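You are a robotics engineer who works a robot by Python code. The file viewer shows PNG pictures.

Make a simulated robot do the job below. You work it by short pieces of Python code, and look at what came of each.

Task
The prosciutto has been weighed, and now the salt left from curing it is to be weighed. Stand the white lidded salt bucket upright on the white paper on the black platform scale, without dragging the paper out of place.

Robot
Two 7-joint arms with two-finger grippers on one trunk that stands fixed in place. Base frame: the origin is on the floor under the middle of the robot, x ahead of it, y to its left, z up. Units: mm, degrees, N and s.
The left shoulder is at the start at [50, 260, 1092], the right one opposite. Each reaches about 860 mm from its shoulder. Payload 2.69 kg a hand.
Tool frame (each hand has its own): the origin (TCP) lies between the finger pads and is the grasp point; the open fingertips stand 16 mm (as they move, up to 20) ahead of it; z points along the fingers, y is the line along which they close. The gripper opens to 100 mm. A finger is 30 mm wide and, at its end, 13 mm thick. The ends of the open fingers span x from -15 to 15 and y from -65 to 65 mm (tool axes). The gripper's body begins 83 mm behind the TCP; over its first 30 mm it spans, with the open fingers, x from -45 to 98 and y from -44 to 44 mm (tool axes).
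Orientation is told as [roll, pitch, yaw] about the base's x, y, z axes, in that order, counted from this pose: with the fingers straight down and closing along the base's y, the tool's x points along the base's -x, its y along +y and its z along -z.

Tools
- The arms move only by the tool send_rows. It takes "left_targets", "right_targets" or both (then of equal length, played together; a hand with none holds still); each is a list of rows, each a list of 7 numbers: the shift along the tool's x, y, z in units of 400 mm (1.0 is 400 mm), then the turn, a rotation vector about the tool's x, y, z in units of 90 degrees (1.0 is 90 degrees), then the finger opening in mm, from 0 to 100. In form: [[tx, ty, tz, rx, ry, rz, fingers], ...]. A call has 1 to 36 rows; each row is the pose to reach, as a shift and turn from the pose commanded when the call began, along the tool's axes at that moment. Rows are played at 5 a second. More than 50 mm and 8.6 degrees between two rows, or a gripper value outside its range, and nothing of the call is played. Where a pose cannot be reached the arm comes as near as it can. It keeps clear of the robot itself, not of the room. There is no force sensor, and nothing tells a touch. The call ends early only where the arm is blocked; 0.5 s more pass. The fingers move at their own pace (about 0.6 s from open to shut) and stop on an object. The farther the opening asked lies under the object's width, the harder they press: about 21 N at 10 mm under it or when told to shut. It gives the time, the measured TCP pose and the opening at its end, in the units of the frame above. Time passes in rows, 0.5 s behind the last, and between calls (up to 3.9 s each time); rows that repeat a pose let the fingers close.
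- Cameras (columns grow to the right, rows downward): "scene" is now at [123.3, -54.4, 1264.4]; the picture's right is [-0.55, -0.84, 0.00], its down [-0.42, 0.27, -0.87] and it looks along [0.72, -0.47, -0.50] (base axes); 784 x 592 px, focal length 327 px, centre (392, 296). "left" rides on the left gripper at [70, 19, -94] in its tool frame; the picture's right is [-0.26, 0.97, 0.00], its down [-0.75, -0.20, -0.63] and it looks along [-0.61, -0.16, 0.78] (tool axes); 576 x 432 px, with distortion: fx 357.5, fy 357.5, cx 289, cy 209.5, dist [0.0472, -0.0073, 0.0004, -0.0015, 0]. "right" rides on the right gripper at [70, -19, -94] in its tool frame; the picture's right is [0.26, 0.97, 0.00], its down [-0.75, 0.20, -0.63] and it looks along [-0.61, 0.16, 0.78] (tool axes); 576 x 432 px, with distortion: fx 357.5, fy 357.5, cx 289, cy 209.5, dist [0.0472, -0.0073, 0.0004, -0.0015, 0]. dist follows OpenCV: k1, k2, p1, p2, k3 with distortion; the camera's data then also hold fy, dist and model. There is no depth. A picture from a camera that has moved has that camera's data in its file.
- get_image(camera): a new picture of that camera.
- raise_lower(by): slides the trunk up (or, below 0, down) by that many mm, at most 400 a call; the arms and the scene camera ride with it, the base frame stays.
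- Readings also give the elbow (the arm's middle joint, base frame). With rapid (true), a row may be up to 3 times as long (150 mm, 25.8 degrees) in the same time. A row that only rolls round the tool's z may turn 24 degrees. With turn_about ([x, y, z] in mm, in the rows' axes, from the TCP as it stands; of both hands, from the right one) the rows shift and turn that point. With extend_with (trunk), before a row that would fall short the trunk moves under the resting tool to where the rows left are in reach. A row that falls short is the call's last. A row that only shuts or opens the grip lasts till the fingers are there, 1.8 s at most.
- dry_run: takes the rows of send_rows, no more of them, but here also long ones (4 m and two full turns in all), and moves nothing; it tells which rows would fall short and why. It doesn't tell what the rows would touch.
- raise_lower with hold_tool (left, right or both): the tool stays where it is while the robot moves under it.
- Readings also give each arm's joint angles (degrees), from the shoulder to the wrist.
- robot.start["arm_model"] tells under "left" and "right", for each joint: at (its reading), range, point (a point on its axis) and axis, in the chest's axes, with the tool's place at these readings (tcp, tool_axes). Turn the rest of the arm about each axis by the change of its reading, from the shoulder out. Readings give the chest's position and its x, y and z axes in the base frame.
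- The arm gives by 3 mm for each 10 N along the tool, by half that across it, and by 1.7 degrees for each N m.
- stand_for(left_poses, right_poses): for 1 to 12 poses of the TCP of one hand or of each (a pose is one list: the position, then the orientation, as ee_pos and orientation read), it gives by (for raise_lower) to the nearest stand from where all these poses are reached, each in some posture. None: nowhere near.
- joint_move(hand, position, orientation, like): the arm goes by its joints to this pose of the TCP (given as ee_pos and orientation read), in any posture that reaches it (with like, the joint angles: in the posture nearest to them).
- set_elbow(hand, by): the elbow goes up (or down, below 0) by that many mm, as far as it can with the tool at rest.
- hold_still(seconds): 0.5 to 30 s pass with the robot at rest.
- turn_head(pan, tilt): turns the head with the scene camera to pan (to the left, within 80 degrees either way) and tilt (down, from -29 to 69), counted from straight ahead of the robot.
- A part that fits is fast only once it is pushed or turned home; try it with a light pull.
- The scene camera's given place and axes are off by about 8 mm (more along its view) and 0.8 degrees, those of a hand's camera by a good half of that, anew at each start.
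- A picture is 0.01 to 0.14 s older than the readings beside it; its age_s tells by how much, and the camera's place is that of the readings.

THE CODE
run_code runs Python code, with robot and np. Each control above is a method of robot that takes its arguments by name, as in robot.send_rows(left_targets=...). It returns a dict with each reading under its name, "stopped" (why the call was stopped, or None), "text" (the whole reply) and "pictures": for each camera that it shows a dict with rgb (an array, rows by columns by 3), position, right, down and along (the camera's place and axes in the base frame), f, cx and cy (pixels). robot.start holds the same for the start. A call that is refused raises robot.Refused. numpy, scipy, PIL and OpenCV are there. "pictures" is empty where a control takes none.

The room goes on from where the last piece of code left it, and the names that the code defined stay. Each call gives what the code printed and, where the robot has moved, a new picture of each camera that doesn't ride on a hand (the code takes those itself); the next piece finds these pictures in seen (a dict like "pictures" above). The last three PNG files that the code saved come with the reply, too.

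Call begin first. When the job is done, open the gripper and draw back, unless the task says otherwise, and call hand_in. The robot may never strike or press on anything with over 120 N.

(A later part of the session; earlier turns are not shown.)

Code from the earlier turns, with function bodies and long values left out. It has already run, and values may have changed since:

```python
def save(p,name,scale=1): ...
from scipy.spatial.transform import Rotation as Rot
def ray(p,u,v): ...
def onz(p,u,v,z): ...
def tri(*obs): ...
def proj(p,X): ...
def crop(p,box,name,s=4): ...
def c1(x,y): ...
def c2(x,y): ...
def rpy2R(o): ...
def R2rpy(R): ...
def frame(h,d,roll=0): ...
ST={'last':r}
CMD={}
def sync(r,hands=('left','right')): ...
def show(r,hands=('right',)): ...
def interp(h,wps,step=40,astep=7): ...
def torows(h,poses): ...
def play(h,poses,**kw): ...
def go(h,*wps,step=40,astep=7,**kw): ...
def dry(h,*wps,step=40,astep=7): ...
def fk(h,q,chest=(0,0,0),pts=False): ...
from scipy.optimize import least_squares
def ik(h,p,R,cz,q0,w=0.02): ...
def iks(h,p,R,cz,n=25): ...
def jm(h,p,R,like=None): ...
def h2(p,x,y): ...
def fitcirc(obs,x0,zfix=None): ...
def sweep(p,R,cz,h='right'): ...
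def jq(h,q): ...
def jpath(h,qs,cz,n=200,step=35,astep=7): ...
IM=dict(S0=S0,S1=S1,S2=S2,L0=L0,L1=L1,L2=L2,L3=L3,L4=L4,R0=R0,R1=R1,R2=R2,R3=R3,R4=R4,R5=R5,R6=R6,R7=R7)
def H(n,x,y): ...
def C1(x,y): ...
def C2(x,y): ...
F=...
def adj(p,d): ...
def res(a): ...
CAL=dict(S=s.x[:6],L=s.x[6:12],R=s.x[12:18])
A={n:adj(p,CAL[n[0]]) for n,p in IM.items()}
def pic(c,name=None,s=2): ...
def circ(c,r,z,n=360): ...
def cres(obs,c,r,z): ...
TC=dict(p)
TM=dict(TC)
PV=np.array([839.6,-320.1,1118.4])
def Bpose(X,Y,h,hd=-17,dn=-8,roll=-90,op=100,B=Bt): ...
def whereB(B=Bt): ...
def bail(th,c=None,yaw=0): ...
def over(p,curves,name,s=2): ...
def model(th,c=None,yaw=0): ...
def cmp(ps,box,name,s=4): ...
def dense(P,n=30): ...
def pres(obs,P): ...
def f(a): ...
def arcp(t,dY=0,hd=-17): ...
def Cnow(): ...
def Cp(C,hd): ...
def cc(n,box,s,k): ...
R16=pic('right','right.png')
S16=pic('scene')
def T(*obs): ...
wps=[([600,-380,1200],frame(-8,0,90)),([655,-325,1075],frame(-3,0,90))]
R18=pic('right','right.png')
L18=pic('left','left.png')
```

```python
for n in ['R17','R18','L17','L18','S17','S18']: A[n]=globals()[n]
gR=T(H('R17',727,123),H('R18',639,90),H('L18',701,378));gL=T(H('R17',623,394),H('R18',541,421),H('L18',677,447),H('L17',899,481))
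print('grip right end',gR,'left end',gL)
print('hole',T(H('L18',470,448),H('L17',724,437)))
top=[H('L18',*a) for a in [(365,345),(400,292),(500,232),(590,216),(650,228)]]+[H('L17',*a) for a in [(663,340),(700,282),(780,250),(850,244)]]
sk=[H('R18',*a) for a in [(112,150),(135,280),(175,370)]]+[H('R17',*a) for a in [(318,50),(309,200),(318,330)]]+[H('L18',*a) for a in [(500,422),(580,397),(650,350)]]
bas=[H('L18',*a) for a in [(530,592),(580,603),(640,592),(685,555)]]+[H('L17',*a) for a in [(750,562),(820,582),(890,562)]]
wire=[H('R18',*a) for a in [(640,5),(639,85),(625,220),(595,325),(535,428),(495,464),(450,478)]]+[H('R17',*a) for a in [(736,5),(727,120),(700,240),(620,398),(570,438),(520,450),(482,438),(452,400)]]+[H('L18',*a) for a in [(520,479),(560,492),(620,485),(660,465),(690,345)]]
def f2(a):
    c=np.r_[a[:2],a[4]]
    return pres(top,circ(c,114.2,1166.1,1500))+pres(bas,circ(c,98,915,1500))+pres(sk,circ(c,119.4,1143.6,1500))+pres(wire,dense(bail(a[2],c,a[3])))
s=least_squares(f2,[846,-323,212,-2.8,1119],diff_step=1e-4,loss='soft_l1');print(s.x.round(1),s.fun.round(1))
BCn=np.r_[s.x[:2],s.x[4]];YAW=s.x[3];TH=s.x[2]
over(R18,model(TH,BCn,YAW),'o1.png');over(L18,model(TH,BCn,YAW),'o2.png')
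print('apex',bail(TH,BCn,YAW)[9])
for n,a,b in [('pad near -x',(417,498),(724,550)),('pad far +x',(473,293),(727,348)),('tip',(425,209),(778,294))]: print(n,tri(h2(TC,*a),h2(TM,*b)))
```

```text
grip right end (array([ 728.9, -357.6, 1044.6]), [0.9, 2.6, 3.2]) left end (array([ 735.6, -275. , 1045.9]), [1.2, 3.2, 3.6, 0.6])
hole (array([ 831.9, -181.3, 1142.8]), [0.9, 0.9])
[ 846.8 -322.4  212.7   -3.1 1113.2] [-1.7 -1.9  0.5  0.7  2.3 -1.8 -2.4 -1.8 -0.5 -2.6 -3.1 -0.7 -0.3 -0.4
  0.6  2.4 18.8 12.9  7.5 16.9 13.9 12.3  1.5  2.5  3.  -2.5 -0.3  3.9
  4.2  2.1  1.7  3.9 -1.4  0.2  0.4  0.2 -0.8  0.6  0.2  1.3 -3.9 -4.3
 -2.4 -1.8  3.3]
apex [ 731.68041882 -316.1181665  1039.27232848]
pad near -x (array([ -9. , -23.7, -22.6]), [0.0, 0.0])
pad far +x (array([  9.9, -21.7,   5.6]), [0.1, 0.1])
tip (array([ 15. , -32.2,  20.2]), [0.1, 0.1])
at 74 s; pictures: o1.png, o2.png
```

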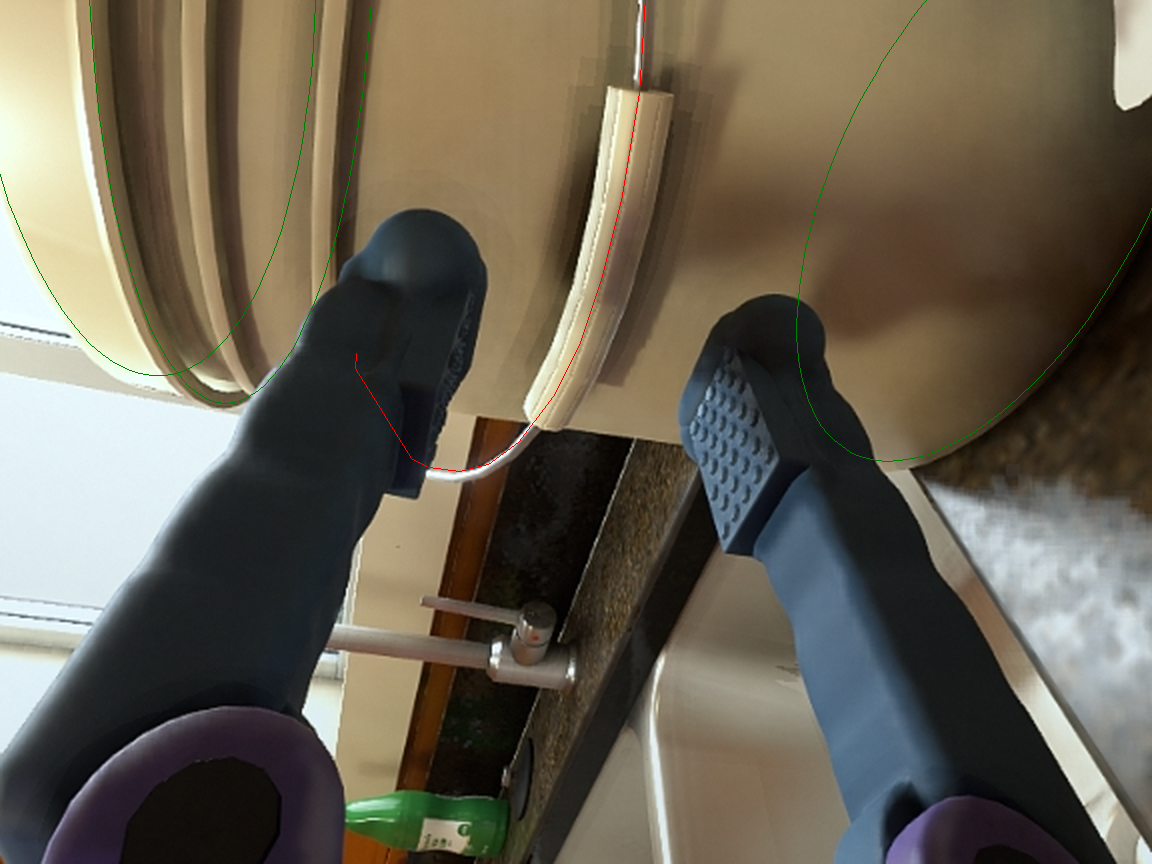

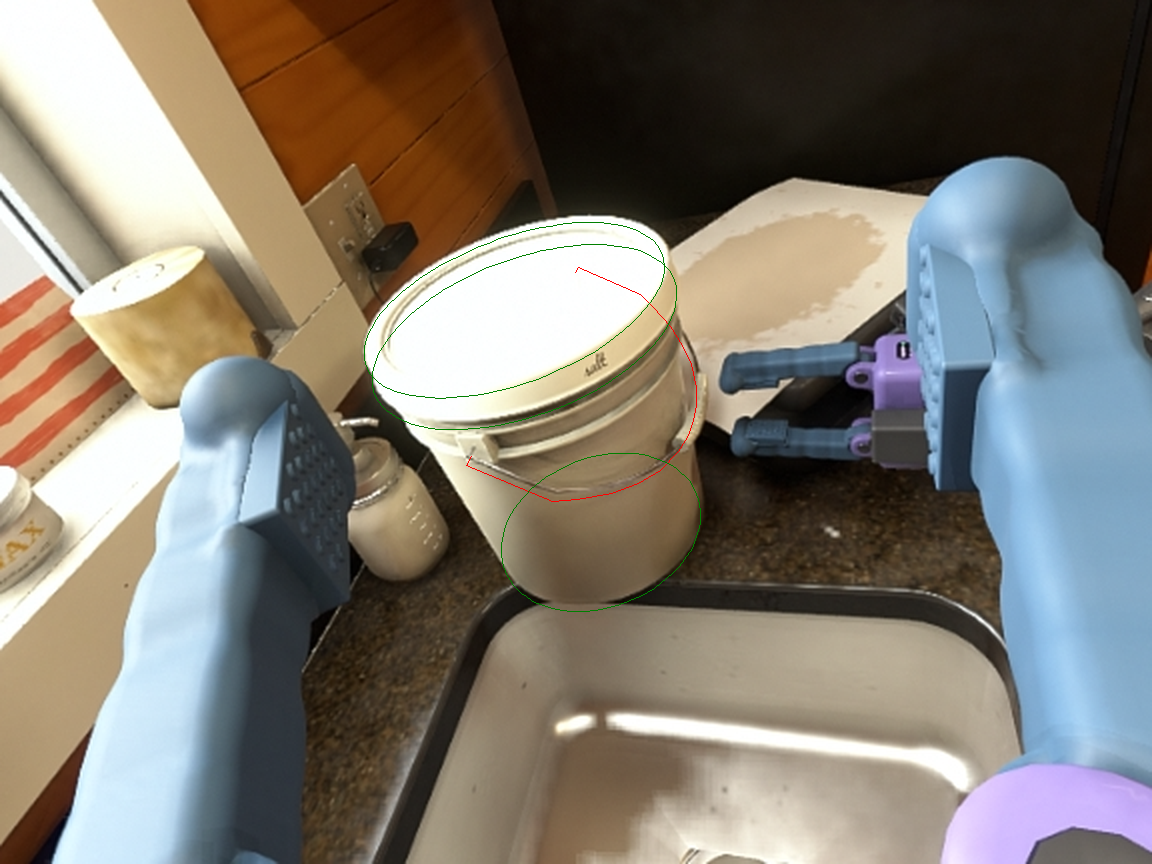

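```python
def sil(n,x,y,c):
    o,d=ray(A[n],*H(n,x,y)[1:]);t=((c[:2]-o[:2])@d[:2])/(d[:2]@d[:2]);X=o+t*d
    return round(np.linalg.norm(X[:2]-c[:2]),1),round(X[2])
for n,pts,c in [('R6',[(20,405),(310,443),(480,462)],PV),('R7',[(20,203),(320,259),(530,294)],PV),('R8',[(20,352),(320,372),(450,379)],PV),('R18',[(460,414),(600,433),(680,443),(880,469)],BCn),('R17',[(470,386),(560,398),(750,424)],BCn),('L18',[(440,467),(480,533),(700,480)],BCn)]:
    print(n,[sil(n,*a,c) for a in pts])
```

```text
R6 [(np.float64(100.5), 940), (np.float64(104.5), 1031), (np.float64(108.5), 1092)]
R7 [(np.float64(100.4), 930), (np.float64(104.2), 1022), (np.float64(108.5), 1095)]
Traceback (most recent call last):
  File "code48", line 6, in <module>
    print(n,[sil(n,*a,c) for a in pts])
             ~~~^^^^^^^^
  File "code48", line 3, in sil
    o,d=ray(A[n],*H(n,x,y)[1:]);t=((c[:2]-o[:2])@d[:2])/(d[:2]@d[:2]);X=o+t*d
            ~^^^
KeyError: 'R8'
at 74 s; pictures: none, as the robot has not moved
```

```python
def unadj(p,d):
    B2=np.stack([p['right'],p['down'],p['along']],1);B=B2@Rot.from_rotvec(np.radians(d[3:])).as_matrix().T
    q=dict(p);q['position']=np.array(p['position'])-B@d[:3];q['right'],q['down'],q['along']=B.T;return q
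for n in ['R8','R9','R11','R12','R13','R14','R15','R16','R17','R18','L12','L14','L17','L18','S12','S14','S16','S17','S18']: IM[n]=unadj(globals()[n],CAL[n[0]])
F['dotA']+=[H('R8',447,198),H('R9',362,170),H('R11',294,156),H('R12',207,135),H('R14',219,35),H('R15',234,156)]
F['dotB']+=[H('L18',127,585)]
F['hole']+=[H('R8',582,620),H('R9',349,615)]
F['ptip']+=[H('R8',398,283),H('R12',53,207),H('R15',116,222),H('L17',654,380),H('L18',377,424)]
F['pc1']+=[H('R17',1110,141),H('R18',1124,110)]
F['pc4']+=[H('R16',350,199)]
F['speck']+=[H('L18',831,531)]
F['lever']=[H('R17',456,582),H('R18',421,601),H('L17',330,706),H('L1',454,238),('S1',188,327),('S2',197,391)]
F['dotC']=[H('R17',431,531),H('R18',398,546),H('L4',439,429),H('L1',385,183)]
F['gR']=[H('R17',727,123),H('R18',639,90),H('L18',701,378)]
F['gL']=[H('R17',623,394),H('R18',541,421),H('L18',677,447),H('L17',899,481)]
F['spot']=[H('R16',540,644),H('R3',660,824),H('R1',742,784)]
del F['dotC']
names=list(F)
X0=np.array([tri(*[(IM[n],u,v) for n,u,v in F[k]])[0] for k in names])
s=least_squares(res,np.r_[CAL['S'],CAL['L'],CAL['R'],X0.ravel()],loss='soft_l1')
CAL=dict(S=s.x[:6],L=s.x[6:12],R=s.x[12:18]);print({k:v.round(2) for k,v in CAL.items()})
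PT=dict(zip(names,s.x[18:].reshape(-1,3)));i=0
for k in names:
    n=len(F[k]);print(k,PT[k].round(1),np.linalg.norm(s.fun[i:i+2*n].reshape(-1,2),axis=1).round(1));i+=2*n
A={n:adj(p,CAL[n[0]]) for n,p in IM.items()}
s=least_squares(f2,[846,-323,212,-2.8,1117],diff_step=1e-4,loss='soft_l1');print(s.x.round(1),s.fun.round(1))
```

```text
{'S': array([-4.53, -5.15,  9.32, -0.21, -0.21,  0.15]), 'L': array([-3.98,  0.79,  7.7 ,  0.07, -0.32,  0.73]), 'R': array([-2.4 ,  1.21, -0.61, -0.13,  0.22,  0.49])}
dotA [1079.2 -319.7 1100.7] [1.  1.  0.5 0.3 1.2 1.3 1.7 1.7 2.1 1.2 2.9 0.9 1.3]
dotB [1078.7 -101.8 1101.3] [0.4 1.3 1.7 0.3]
sill [1081.3 -439.1 1052.8] [0.5 1.3 1.3 1.9 0.8]
hole [ 840.1 -201.6 1116.7] [0.4 1.  1.  0.4 1.9 3.8 3.8 3.6 5.7]
welb [ 840.3 -194.1 1116. ] [1.  0.6 1.4 0.5 1.1]
bend [ 892.5 -196.5 1083.5] [0.4 1.9 1.9 0.9]
gripend [ 955.6 -283.2 1045.1] [1.8 0.8 0.6 2. ]
ptip [ 985.3 -280.  1081. ] [1.7 0.1 1.3 0.4 0.3 1.  2.1 2.5 4.1 0.6 0.5]
pc1 [ 717.2 -375.6  965.8] [1.1 0.5 1.7 0.5 0.6 0.3 0.3 3.4 3.3]
pc4 [ 955.4 -560.1  966.7] [1.  2.7 1.  1.  0.9 1. ]
speck [ 638.6 -310.8  913.7] [0.3 1.6 0.3 0.6 0.4 1.3 1.5]
plate_tr [1095.8 -558.9 1207.1] [0.9 2.2 2.3 1.5 1.4 0.5 0.3]
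cabbl [1098.9 -538.4 1421.1] [0.7 0.9 1.1 0.3 0.6]
salt [ 755.4 -241.3 1151.5] [0.2 1.4 1.2 0.7 0.3 1.4]
lever [1004.6  132.7 1068.7] [0.8 1.4 0.7 0.7 0.4 0.2]
gR [ 730.  -356.7 1046.4] [4.7 1.9 1. ]
gL [ 736.5 -274.  1047. ] [1.6 3.8 1.9 0.3]
spot [ 589.6 -583.4  980.2] [0.8 1.1 1.7]
[ 847.4 -322.3  212.2   -3.8 1115.4] [-2.1 -2.6 -0.2 -0.1  1.6 -1.7 -2.7 -2.2 -0.9 -2.5 -2.7 -0.3  0.  -0.3
  0.8  2.5 10.5  6.9  4.6  9.4  7.7  8.1  2.5  3.4  3.6 -2.9 -0.4  3.2
  3.7  1.4  1.1  3.4 -1.   0.5  0.2 -0.3 -1.2  0.2 -0.3  1.2 -2.9 -2.5
 -0.5 -0.2  2.3]
at 74 s; pictures: none, as the robot has not moved
```

```python
BCn=np.array([847,-322.4,1117.]);YAW=-3.4
Rb=Rot.from_euler('z',YAW,degrees=True).as_matrix()
def Kp(kx,kz,op=28,dn=0,Y=0):
    R=frame(YAW,dn,90);K=BCn+Rb@[kx-847,Y,kz-1117]
    return (K-R@np.array([0,op/2+6.5,13]),R,op)
def Know(op=28):
    r=ST['last'];K=np.array(r['right_ee_pos'])+rpy2R(r['right_orientation'])@np.array([0,op/2+6.5,13])
    return (Rb.T@(K-BCn)+[847,0,1117]).round(1)
r=go('right',Kp(705,1024),Kp(728,1024),step=6);print(Know())
R19=pic('right','right.png');L19=pic('left');crop(L19,(290,150,450,260),'left.png',7)
```

```text
t 75.7 stopped None chest z 1222.3
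right [715.3, -313.3, 1044.3] [-89.9, -0.2, 86.8] open 28.1 q [62.1, 47.5, -80.2, 87.7, -30.3, -44.9, 16.9] elb [259.4, -489.9, 1116.1]
  err [ 0.1  1.3 -0.2] [0.2 0.1 0.2]
[ 728.     1.4 1023.8]
at 76 s; pictures: scene, right.png, left.png
```

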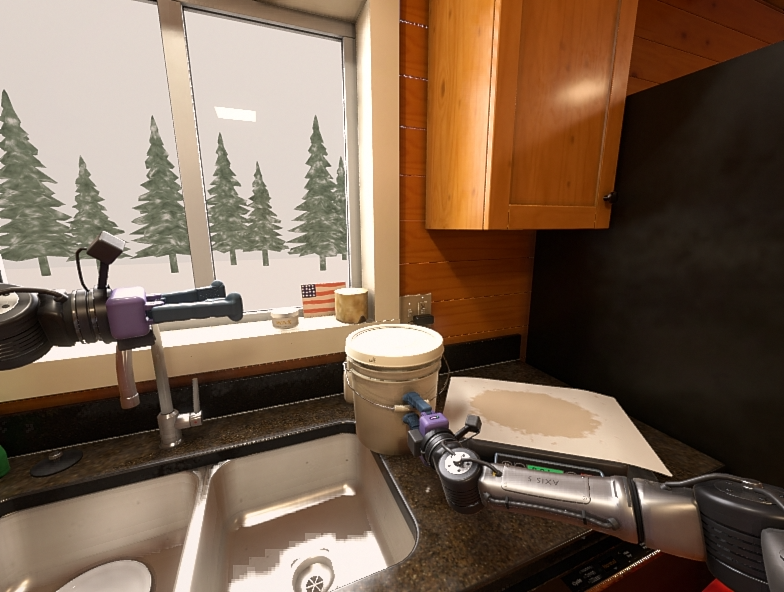

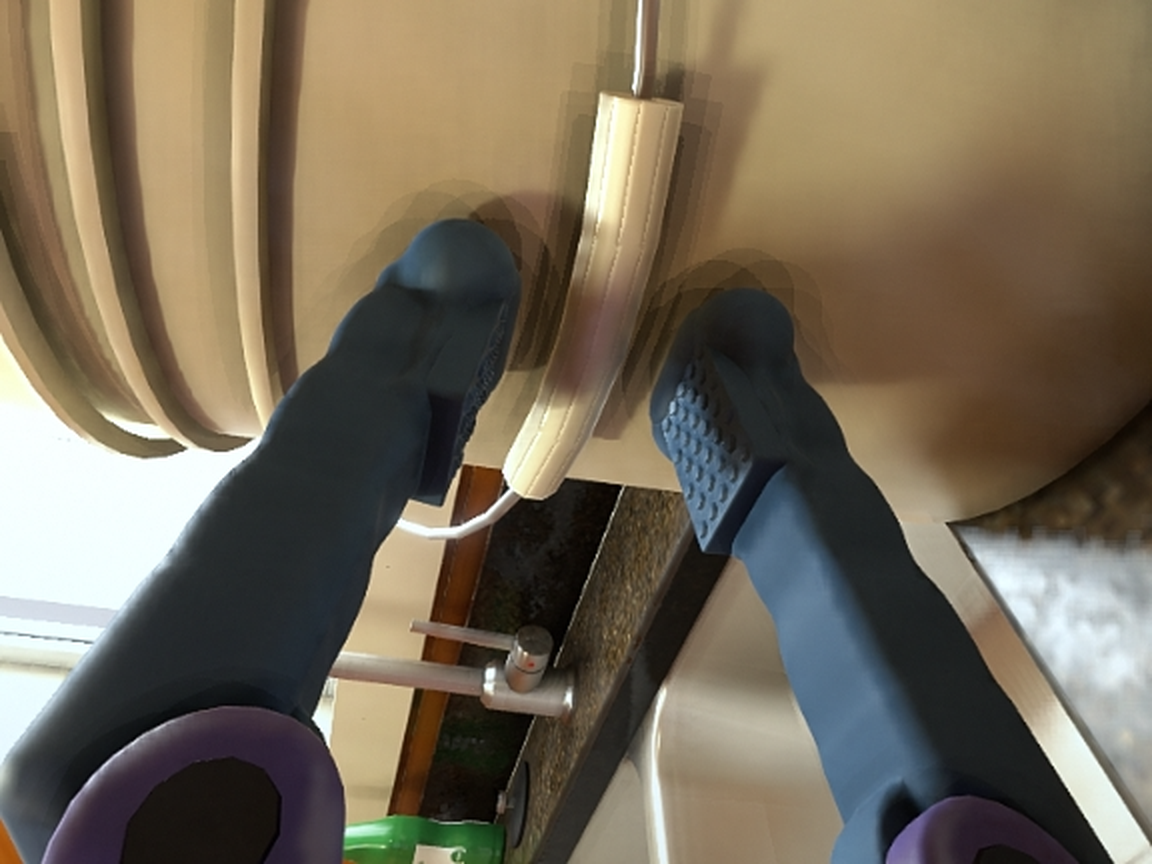

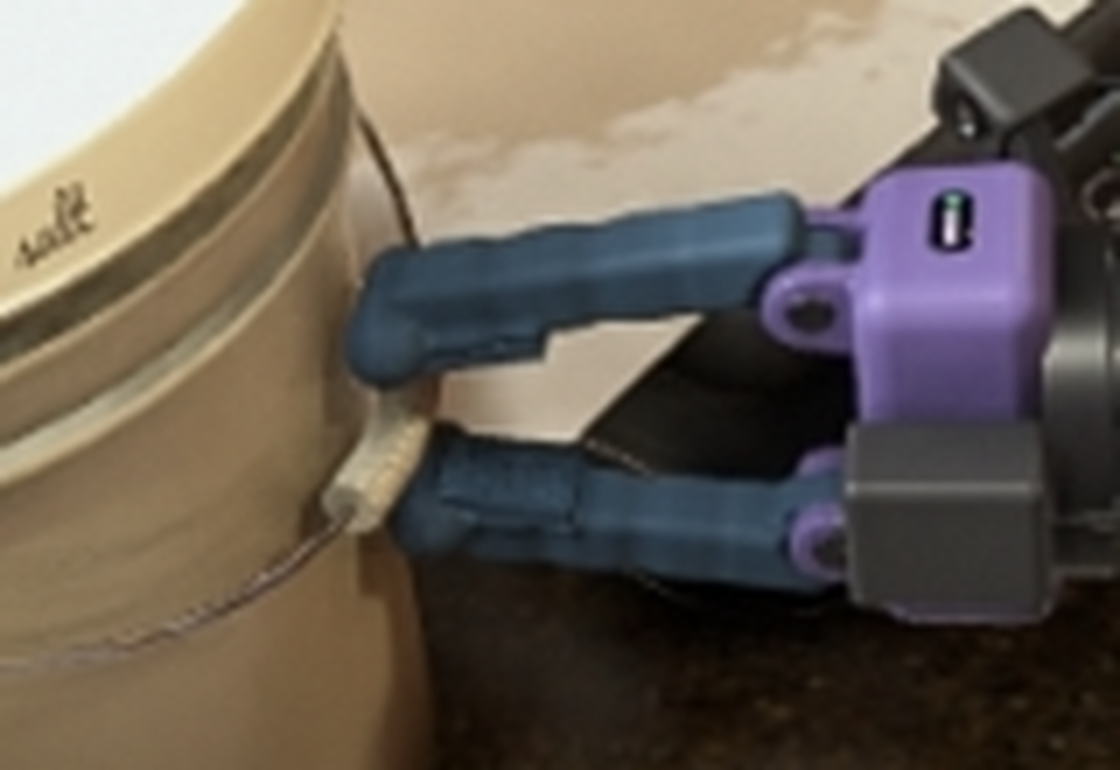

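```python
r=go('right',Kp(732,1024),Kp(732,1032),Kp(726,1048),Kp(721,1066),step=4);print(Know())
R20=pic('right','right.png');L20=pic('left');crop(L20,(290,130,450,240),'left.png',7)
```

```text
t 78.9 stopped None chest z 1222.3
right [708.4, -312.3, 1086.0] [-89.8, -0.2, 86.7] open 28.1 q [65.5, 50.3, -79.3, 93.4, -23.0, -46.4, 10.4] elb [256.6, -501.1, 1130.2]
  err [ 0.2  1.9 -0.5] [0.2 0.2 0.1]
[ 721.     2.  1065.5]
at 79 s; pictures: scene, right.png, left.png
```

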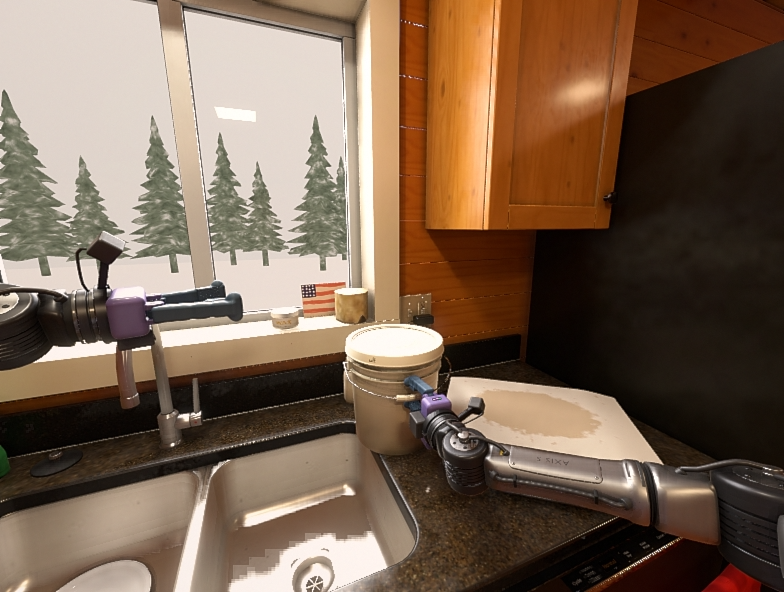

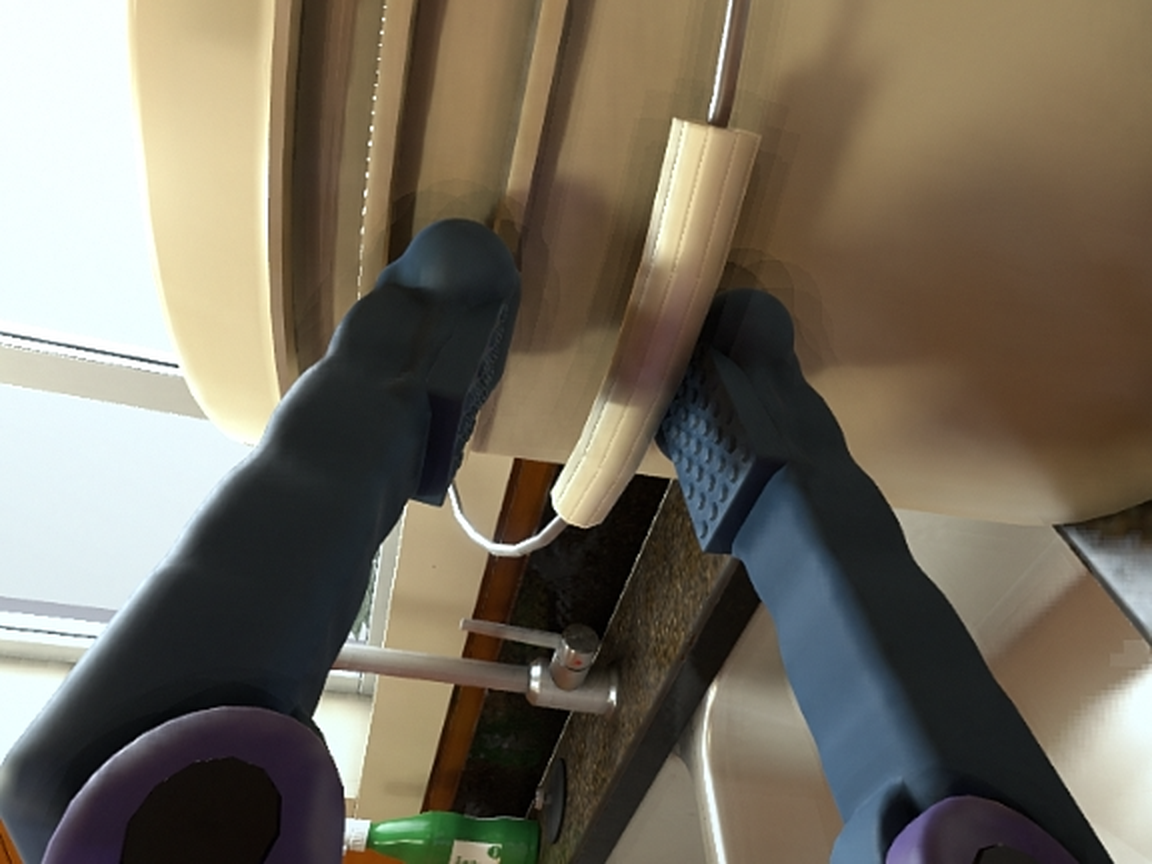

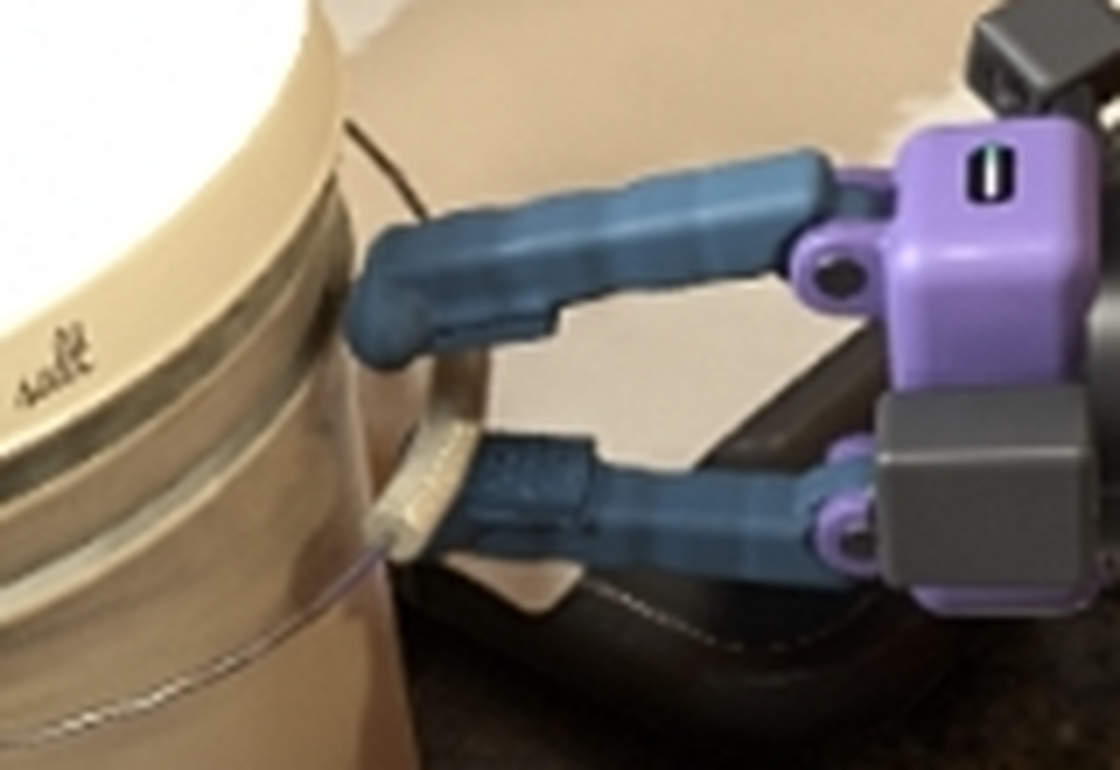

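```python
r=go('right',Kp(716,1082,Y=-1),Kp(715,1118,Y=-1),Kp(715,1143,Y=-1),Kp(718,1156,Y=-1),step=6);print(Know())
R21=pic('right','right.png');L21=pic('left');crop(L21,(280,85,440,195),'left.png',7)
```

```text
t 82.8 stopped None chest z 1226.0
right [704.1, -314.4, 1177.1] [-89.8, -0.2, 86.7] open 28.1 q [75.3, 53.3, -78.5, 98.6, -7.8, -47.6, -1.0] elb [253.9, -511.6, 1173.9]
  err [-1.1  0.6  0.6] [0.2 0.2 0.1]
[ 7.1680e+02 -4.0000e-01  1.1566e+03]
at 83 s; pictures: scene, right.png, left.png
```

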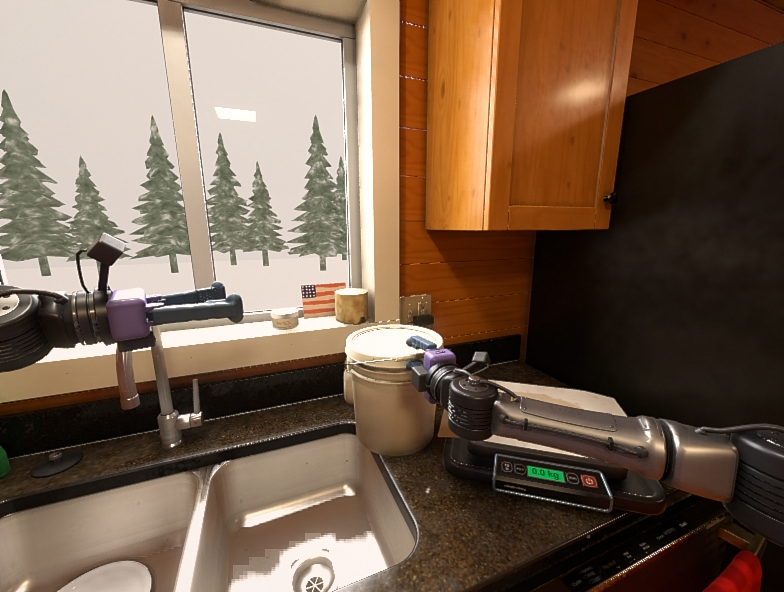

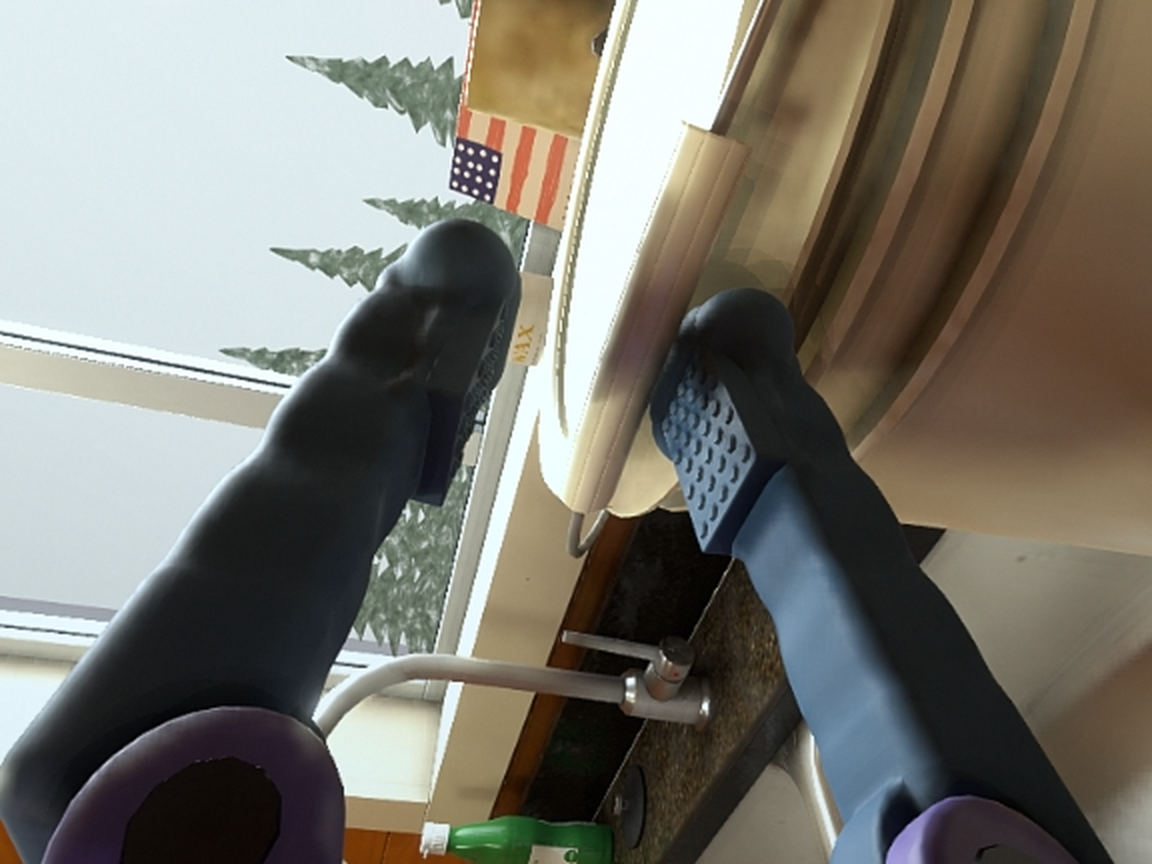

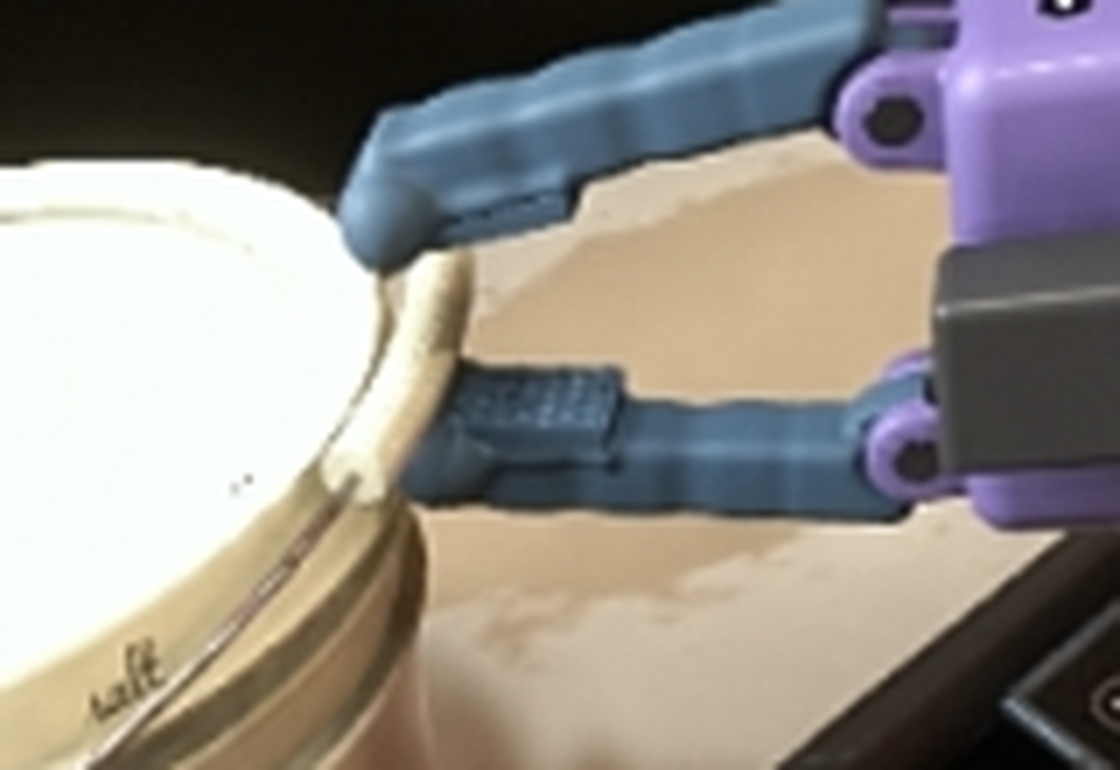

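```python
r=go('right',Kp(722,1166,Y=-1),Kp(729,1176,Y=-1),Kp(740,1186,Y=-1),Kp(754,1196,Y=-1),Kp(776,1207,Y=-1),step=4.5);print(Know())
R22=pic('right','right.png');L22=pic('left','left.png')
```

```text
t 87.2 stopped None chest z 1223.0
right [763.5, -318.3, 1225.6] [-89.8, -0.2, 86.8] open 28.1 q [83.7, 45.9, -79.8, 83.6, 1.1, -40.6, -7.8] elb [292.4, -485.8, 1198.7]
  err [ 0.4  0.1 -1.9] [0.2 0.2 0.2]
[ 7.7630e+02 -7.0000e-01  1.2051e+03]
at 87 s; pictures: scene, right.png, left.png
```

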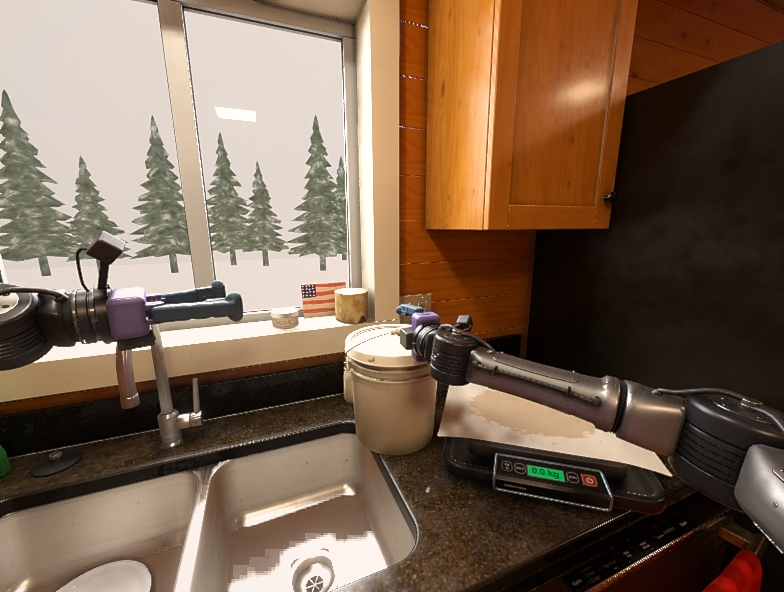

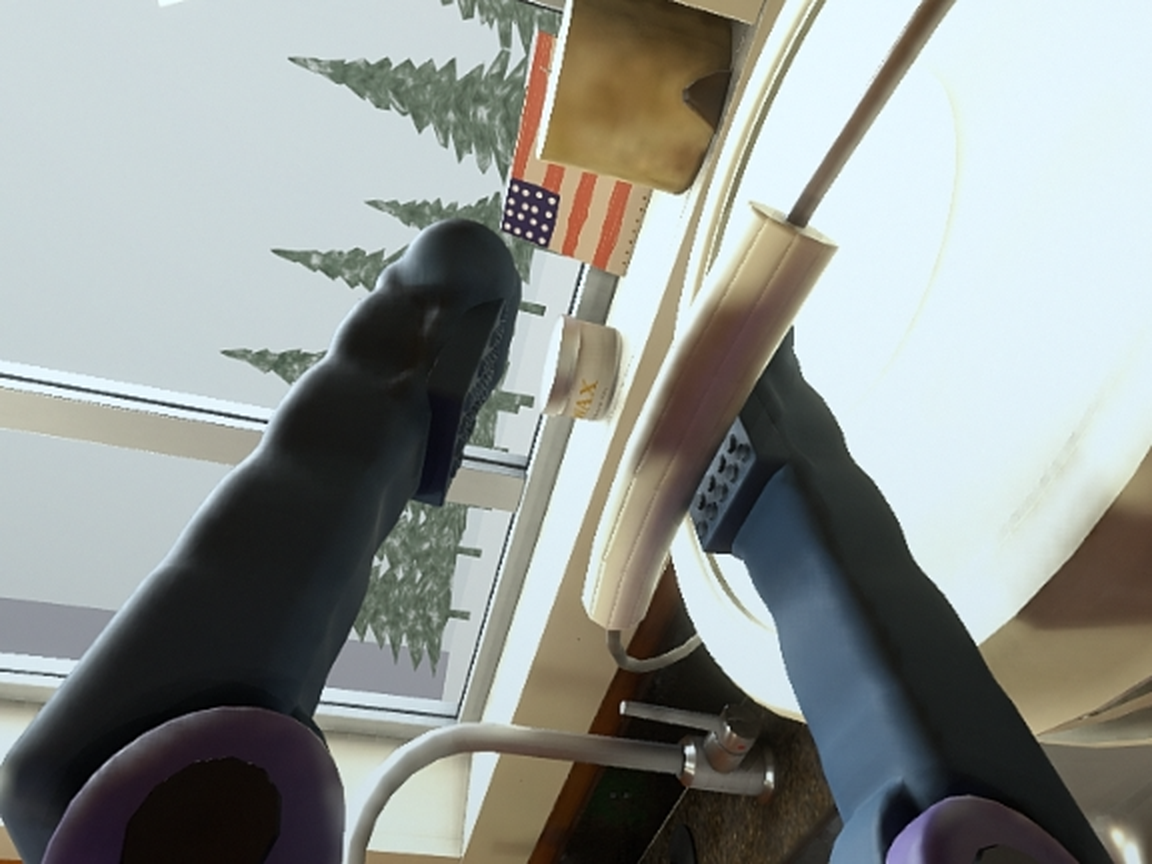

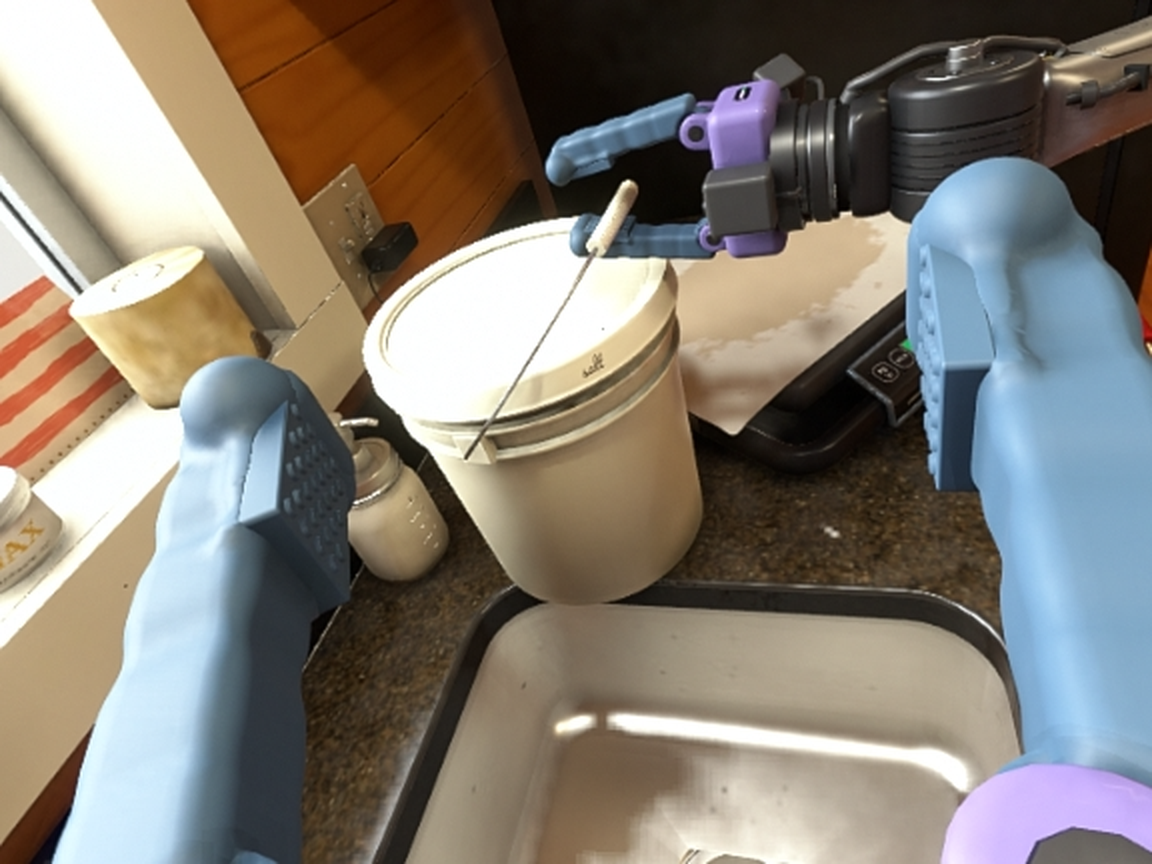

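```python
def tool():
    r=ST['last'];return np.array(r['right_ee_pos']),rpy2R(r['right_orientation'])
A['R22']=R22;A['L22']=L22
gR=T(H('R22',794,225),H('L22',629,188));gL=T(H('R22',611,619),H('L22',596,249));print(gR,gL)
pT,RT=tool()
for g in (gR,gL): print(RT.T@(g[0]-pT), Rb.T@(g[0]-BCn))
m=Rb.T@((gR[0]+gL[0])/2-BCn);print(np.hypot(m[0],m[2]),np.degrees(np.arctan2(m[2],m[0])))
# from the right camera alone, assuming the known grip length
for g in [(794,225),(611,619)]:
    o,d=ray(*h2(TC,*g));print([ (o+d*(x-o[0])/d[0]).round(1) for x in ((36,41,46) if g[1]<400 else (-36,-41,-46))])
```

```text
(array([ 750.7, -358. , 1211.4]), [1.4, 1.4]) (array([ 754.5, -275. , 1211.2]), [1.6, 1.6])
[ 40.40193501  14.09584592 -10.51478841] [-94.01918853 -41.24854165  94.4       ]
[-42.67956584  14.58878352 -11.35218285] [-95.14830619  41.83072829  94.2       ]
133.56112931792526 135.08607153436733
[array([36. , 19.4, -3.2]), array([ 41. ,  13.4, -17.4]), array([ 46. ,   7.4, -31.7])]
[array([-36. ,  13.4, -18.4]), array([-41. ,  14.9, -14.6]), array([-46. ,  16.5, -10.9])]
at 87 s; pictures: none, as the robot has not moved
```

```python
def Gp(th,gy,gz,op,rho=137.5,Y=0,dn=0):
    R=frame(YAW,dn,90);G=BCn+Rb@[rho*np.cos(np.radians(th)),Y,rho*np.sin(np.radians(th))]
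    return (G-R@np.array([0,gy,gz]),R,op)
print(Gp(135,10.5,-14.5,28)[0],CMD['right'][0])
wps=[Gp(135-35*k,10.5,-13+4*k,28,137.5-1.0*k,Y=-0.5) for k in np.linspace(0.1,1,10)]
print(dry('right',*wps))
r=go('right',*wps,step=6)
R23=pic('right','right.png');L23=pic('left','left.png')
```

```text
[ 764.41843166 -317.49375081 1224.72718241] [ 763.08854808 -318.41650445 1227.5       ]
every row is in reach
t 91.5 stopped None chest z 1223.0
right [833.2, -321.2, 1260.8] [-89.8, -0.2, 86.8] open 28.1 q [89.0, 34.4, -80.6, 60.6, 7.9, -30.0, -14.7] elb [332.6, -430.8, 1221.2]
  err [ 0.9  0.8 -1.1] [0.2 0.2 0.2]
at 92 s; pictures: scene, right.png, left.png
```

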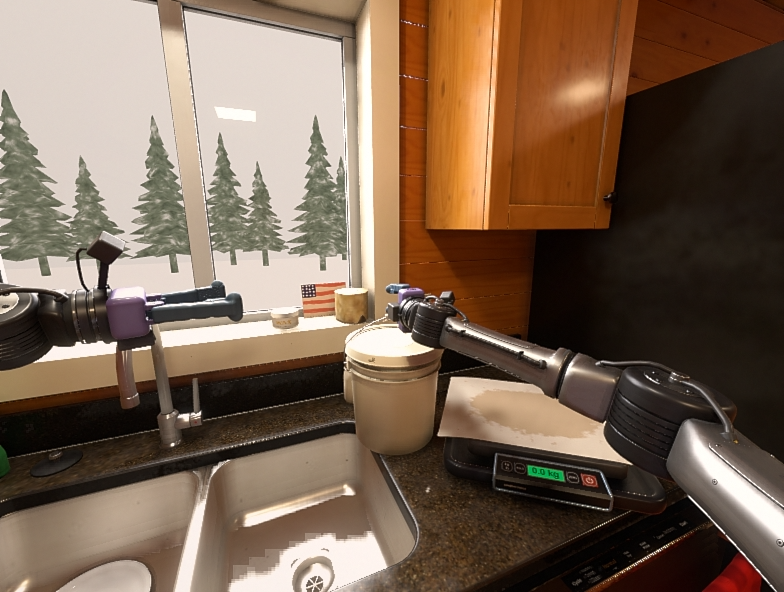

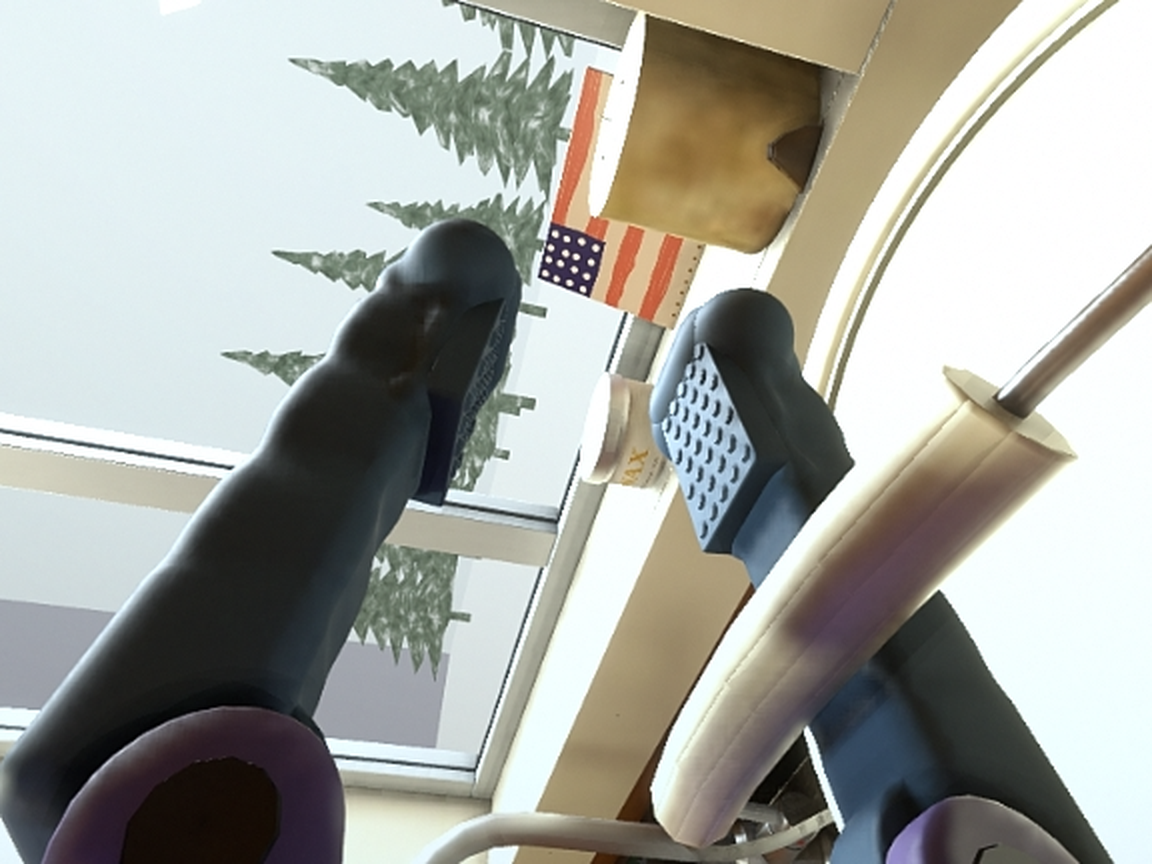

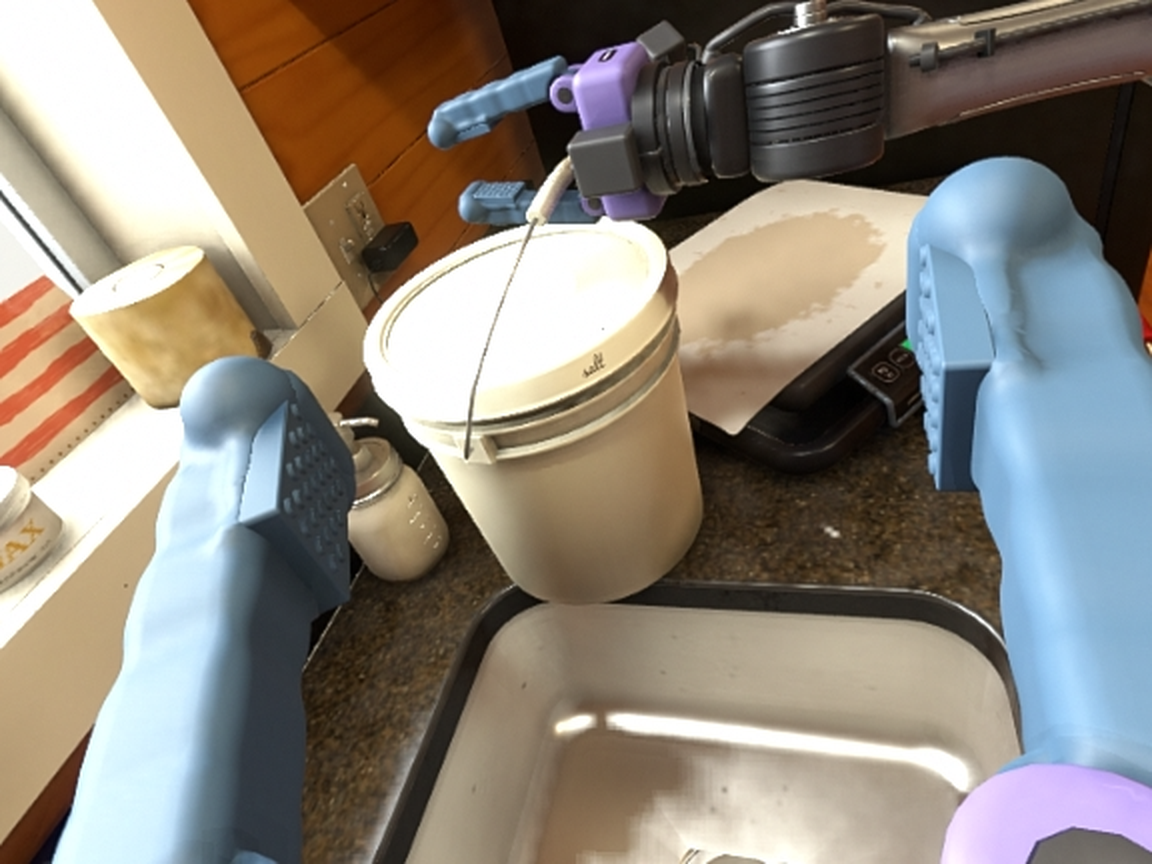

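```python
A['R23']=R23;A['L23']=L23
gR=T(H('R23',1012,408),H('L23',573,160));gL=T(H('R23',692,835),H('L23',535,219));print(gR,gL)
pT,RT=tool()
for g in (gR,gL): print(RT.T@(g[0]-pT), Rb.T@(g[0]-BCn))
m=Rb.T@((gR[0]+gL[0])/2-BCn);print(np.hypot(m[0],m[2]),np.degrees(np.arctan2(m[2],m[0])))
def fpt(u,v,op):
    a=np.radians(-4.1+(op-40.5)*0.356)
    return np.array([0,28.6+u*np.sin(a)+v*np.cos(a),-71+u*np.cos(a)-v*np.sin(a)])
def Fp(th,u,op,dn=0,rho=138,Y=-0.5,v=-4.2):
    R=frame(YAW,dn,90);G=BCn+Rb@[rho*np.cos(np.radians(th)),Y,rho*np.sin(np.radians(th))]
    return (G-R@fpt(u,v,op),R,op)
for th,u in [(118,19),(117,20),(116,22)]: print(Fp(th,u,28)[0].round(1))
print(pT)
r=robot.raise_lower(by=35,hold_tool='both');sync(r);show(r,('left','right'))
```

```text
(array([ 785. , -361.5, 1235.5]), [1.7, 1.7]) (array([ 787.2, -277.4, 1234.5]), [1.9, 1.9])
[ 43.01581129  25.30998126 -45.78716881] [-59.57199012 -42.70817243 118.5       ]
[-41.07186132  26.61222173 -48.28065722] [-62.36352852  41.37427112 117.5       ]
132.81968105977086 117.32431006101237
[ 835.  -322.2 1260.5]
[ 836.2 -322.3 1261.4]
[ 836.4 -322.3 1262.2]
[ 833.2 -321.2 1260.8]
t 92.8 stopped None chest z 1255.8
left [652.4, 18.6, 1330.9] [172.4, 89.7, -82.9] open 100.0 q [83.9, 27.2, -65.3, 69.8, -36.2, 39.8, -60.9] elb [351.7, 394.9, 1232.5]
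right [833.6, -321.3, 1260.8] [-89.9, -0.2, 86.7] open 28.1 q [85.4, 34.5, -79.9, 61.0, 1.2, -29.5, -9.1] elb [332.5, -431.0, 1236.1]
at 93 s; pictures: scene
```

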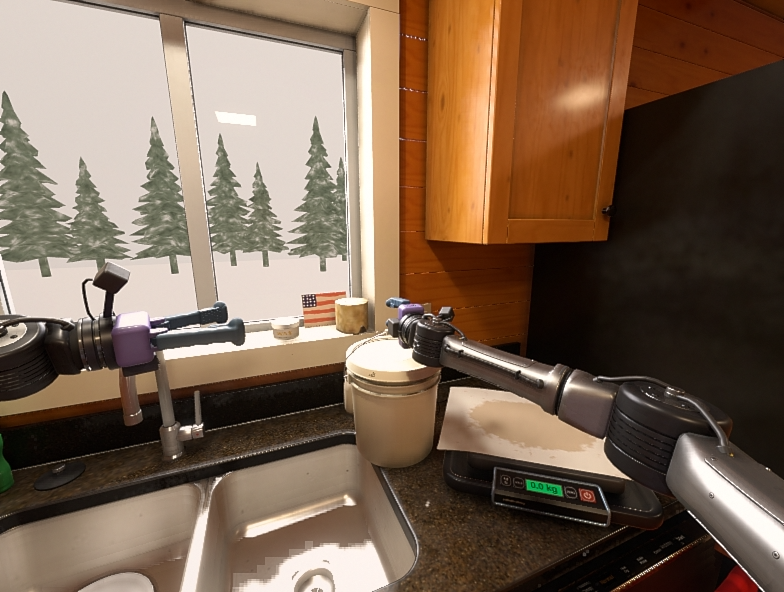

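```python
ps=[Fp(117.5,21.5,op,0,137.5) for op in (40,55,70,85,100)]
ps+=[Fp(117.5+1.0*k,21.5+14.5*k,100,10*k,137.5) for k in np.linspace(0.125,1,8)]
print(robot.dry_run(right_targets=torows('right',ps))['text'])
r=play('right',ps)
R24=pic('right','right.png');L24=pic('left','left.png')
```

```text
every row is in reach
t 95.8 stopped None chest z 1255.8
right [821.2, -320.7, 1265.4] [-79.9, 0.0, 86.6] open 99.7 q [93.1, 36.1, -87.2, 63.7, 26.8, -34.6, -25.2] elb [327.5, -438.1, 1274.0]
  err [-1.1  0.7 -0.9] [ 0.   0.1 -0. ]
at 96 s; pictures: scene, right.png, left.png
```

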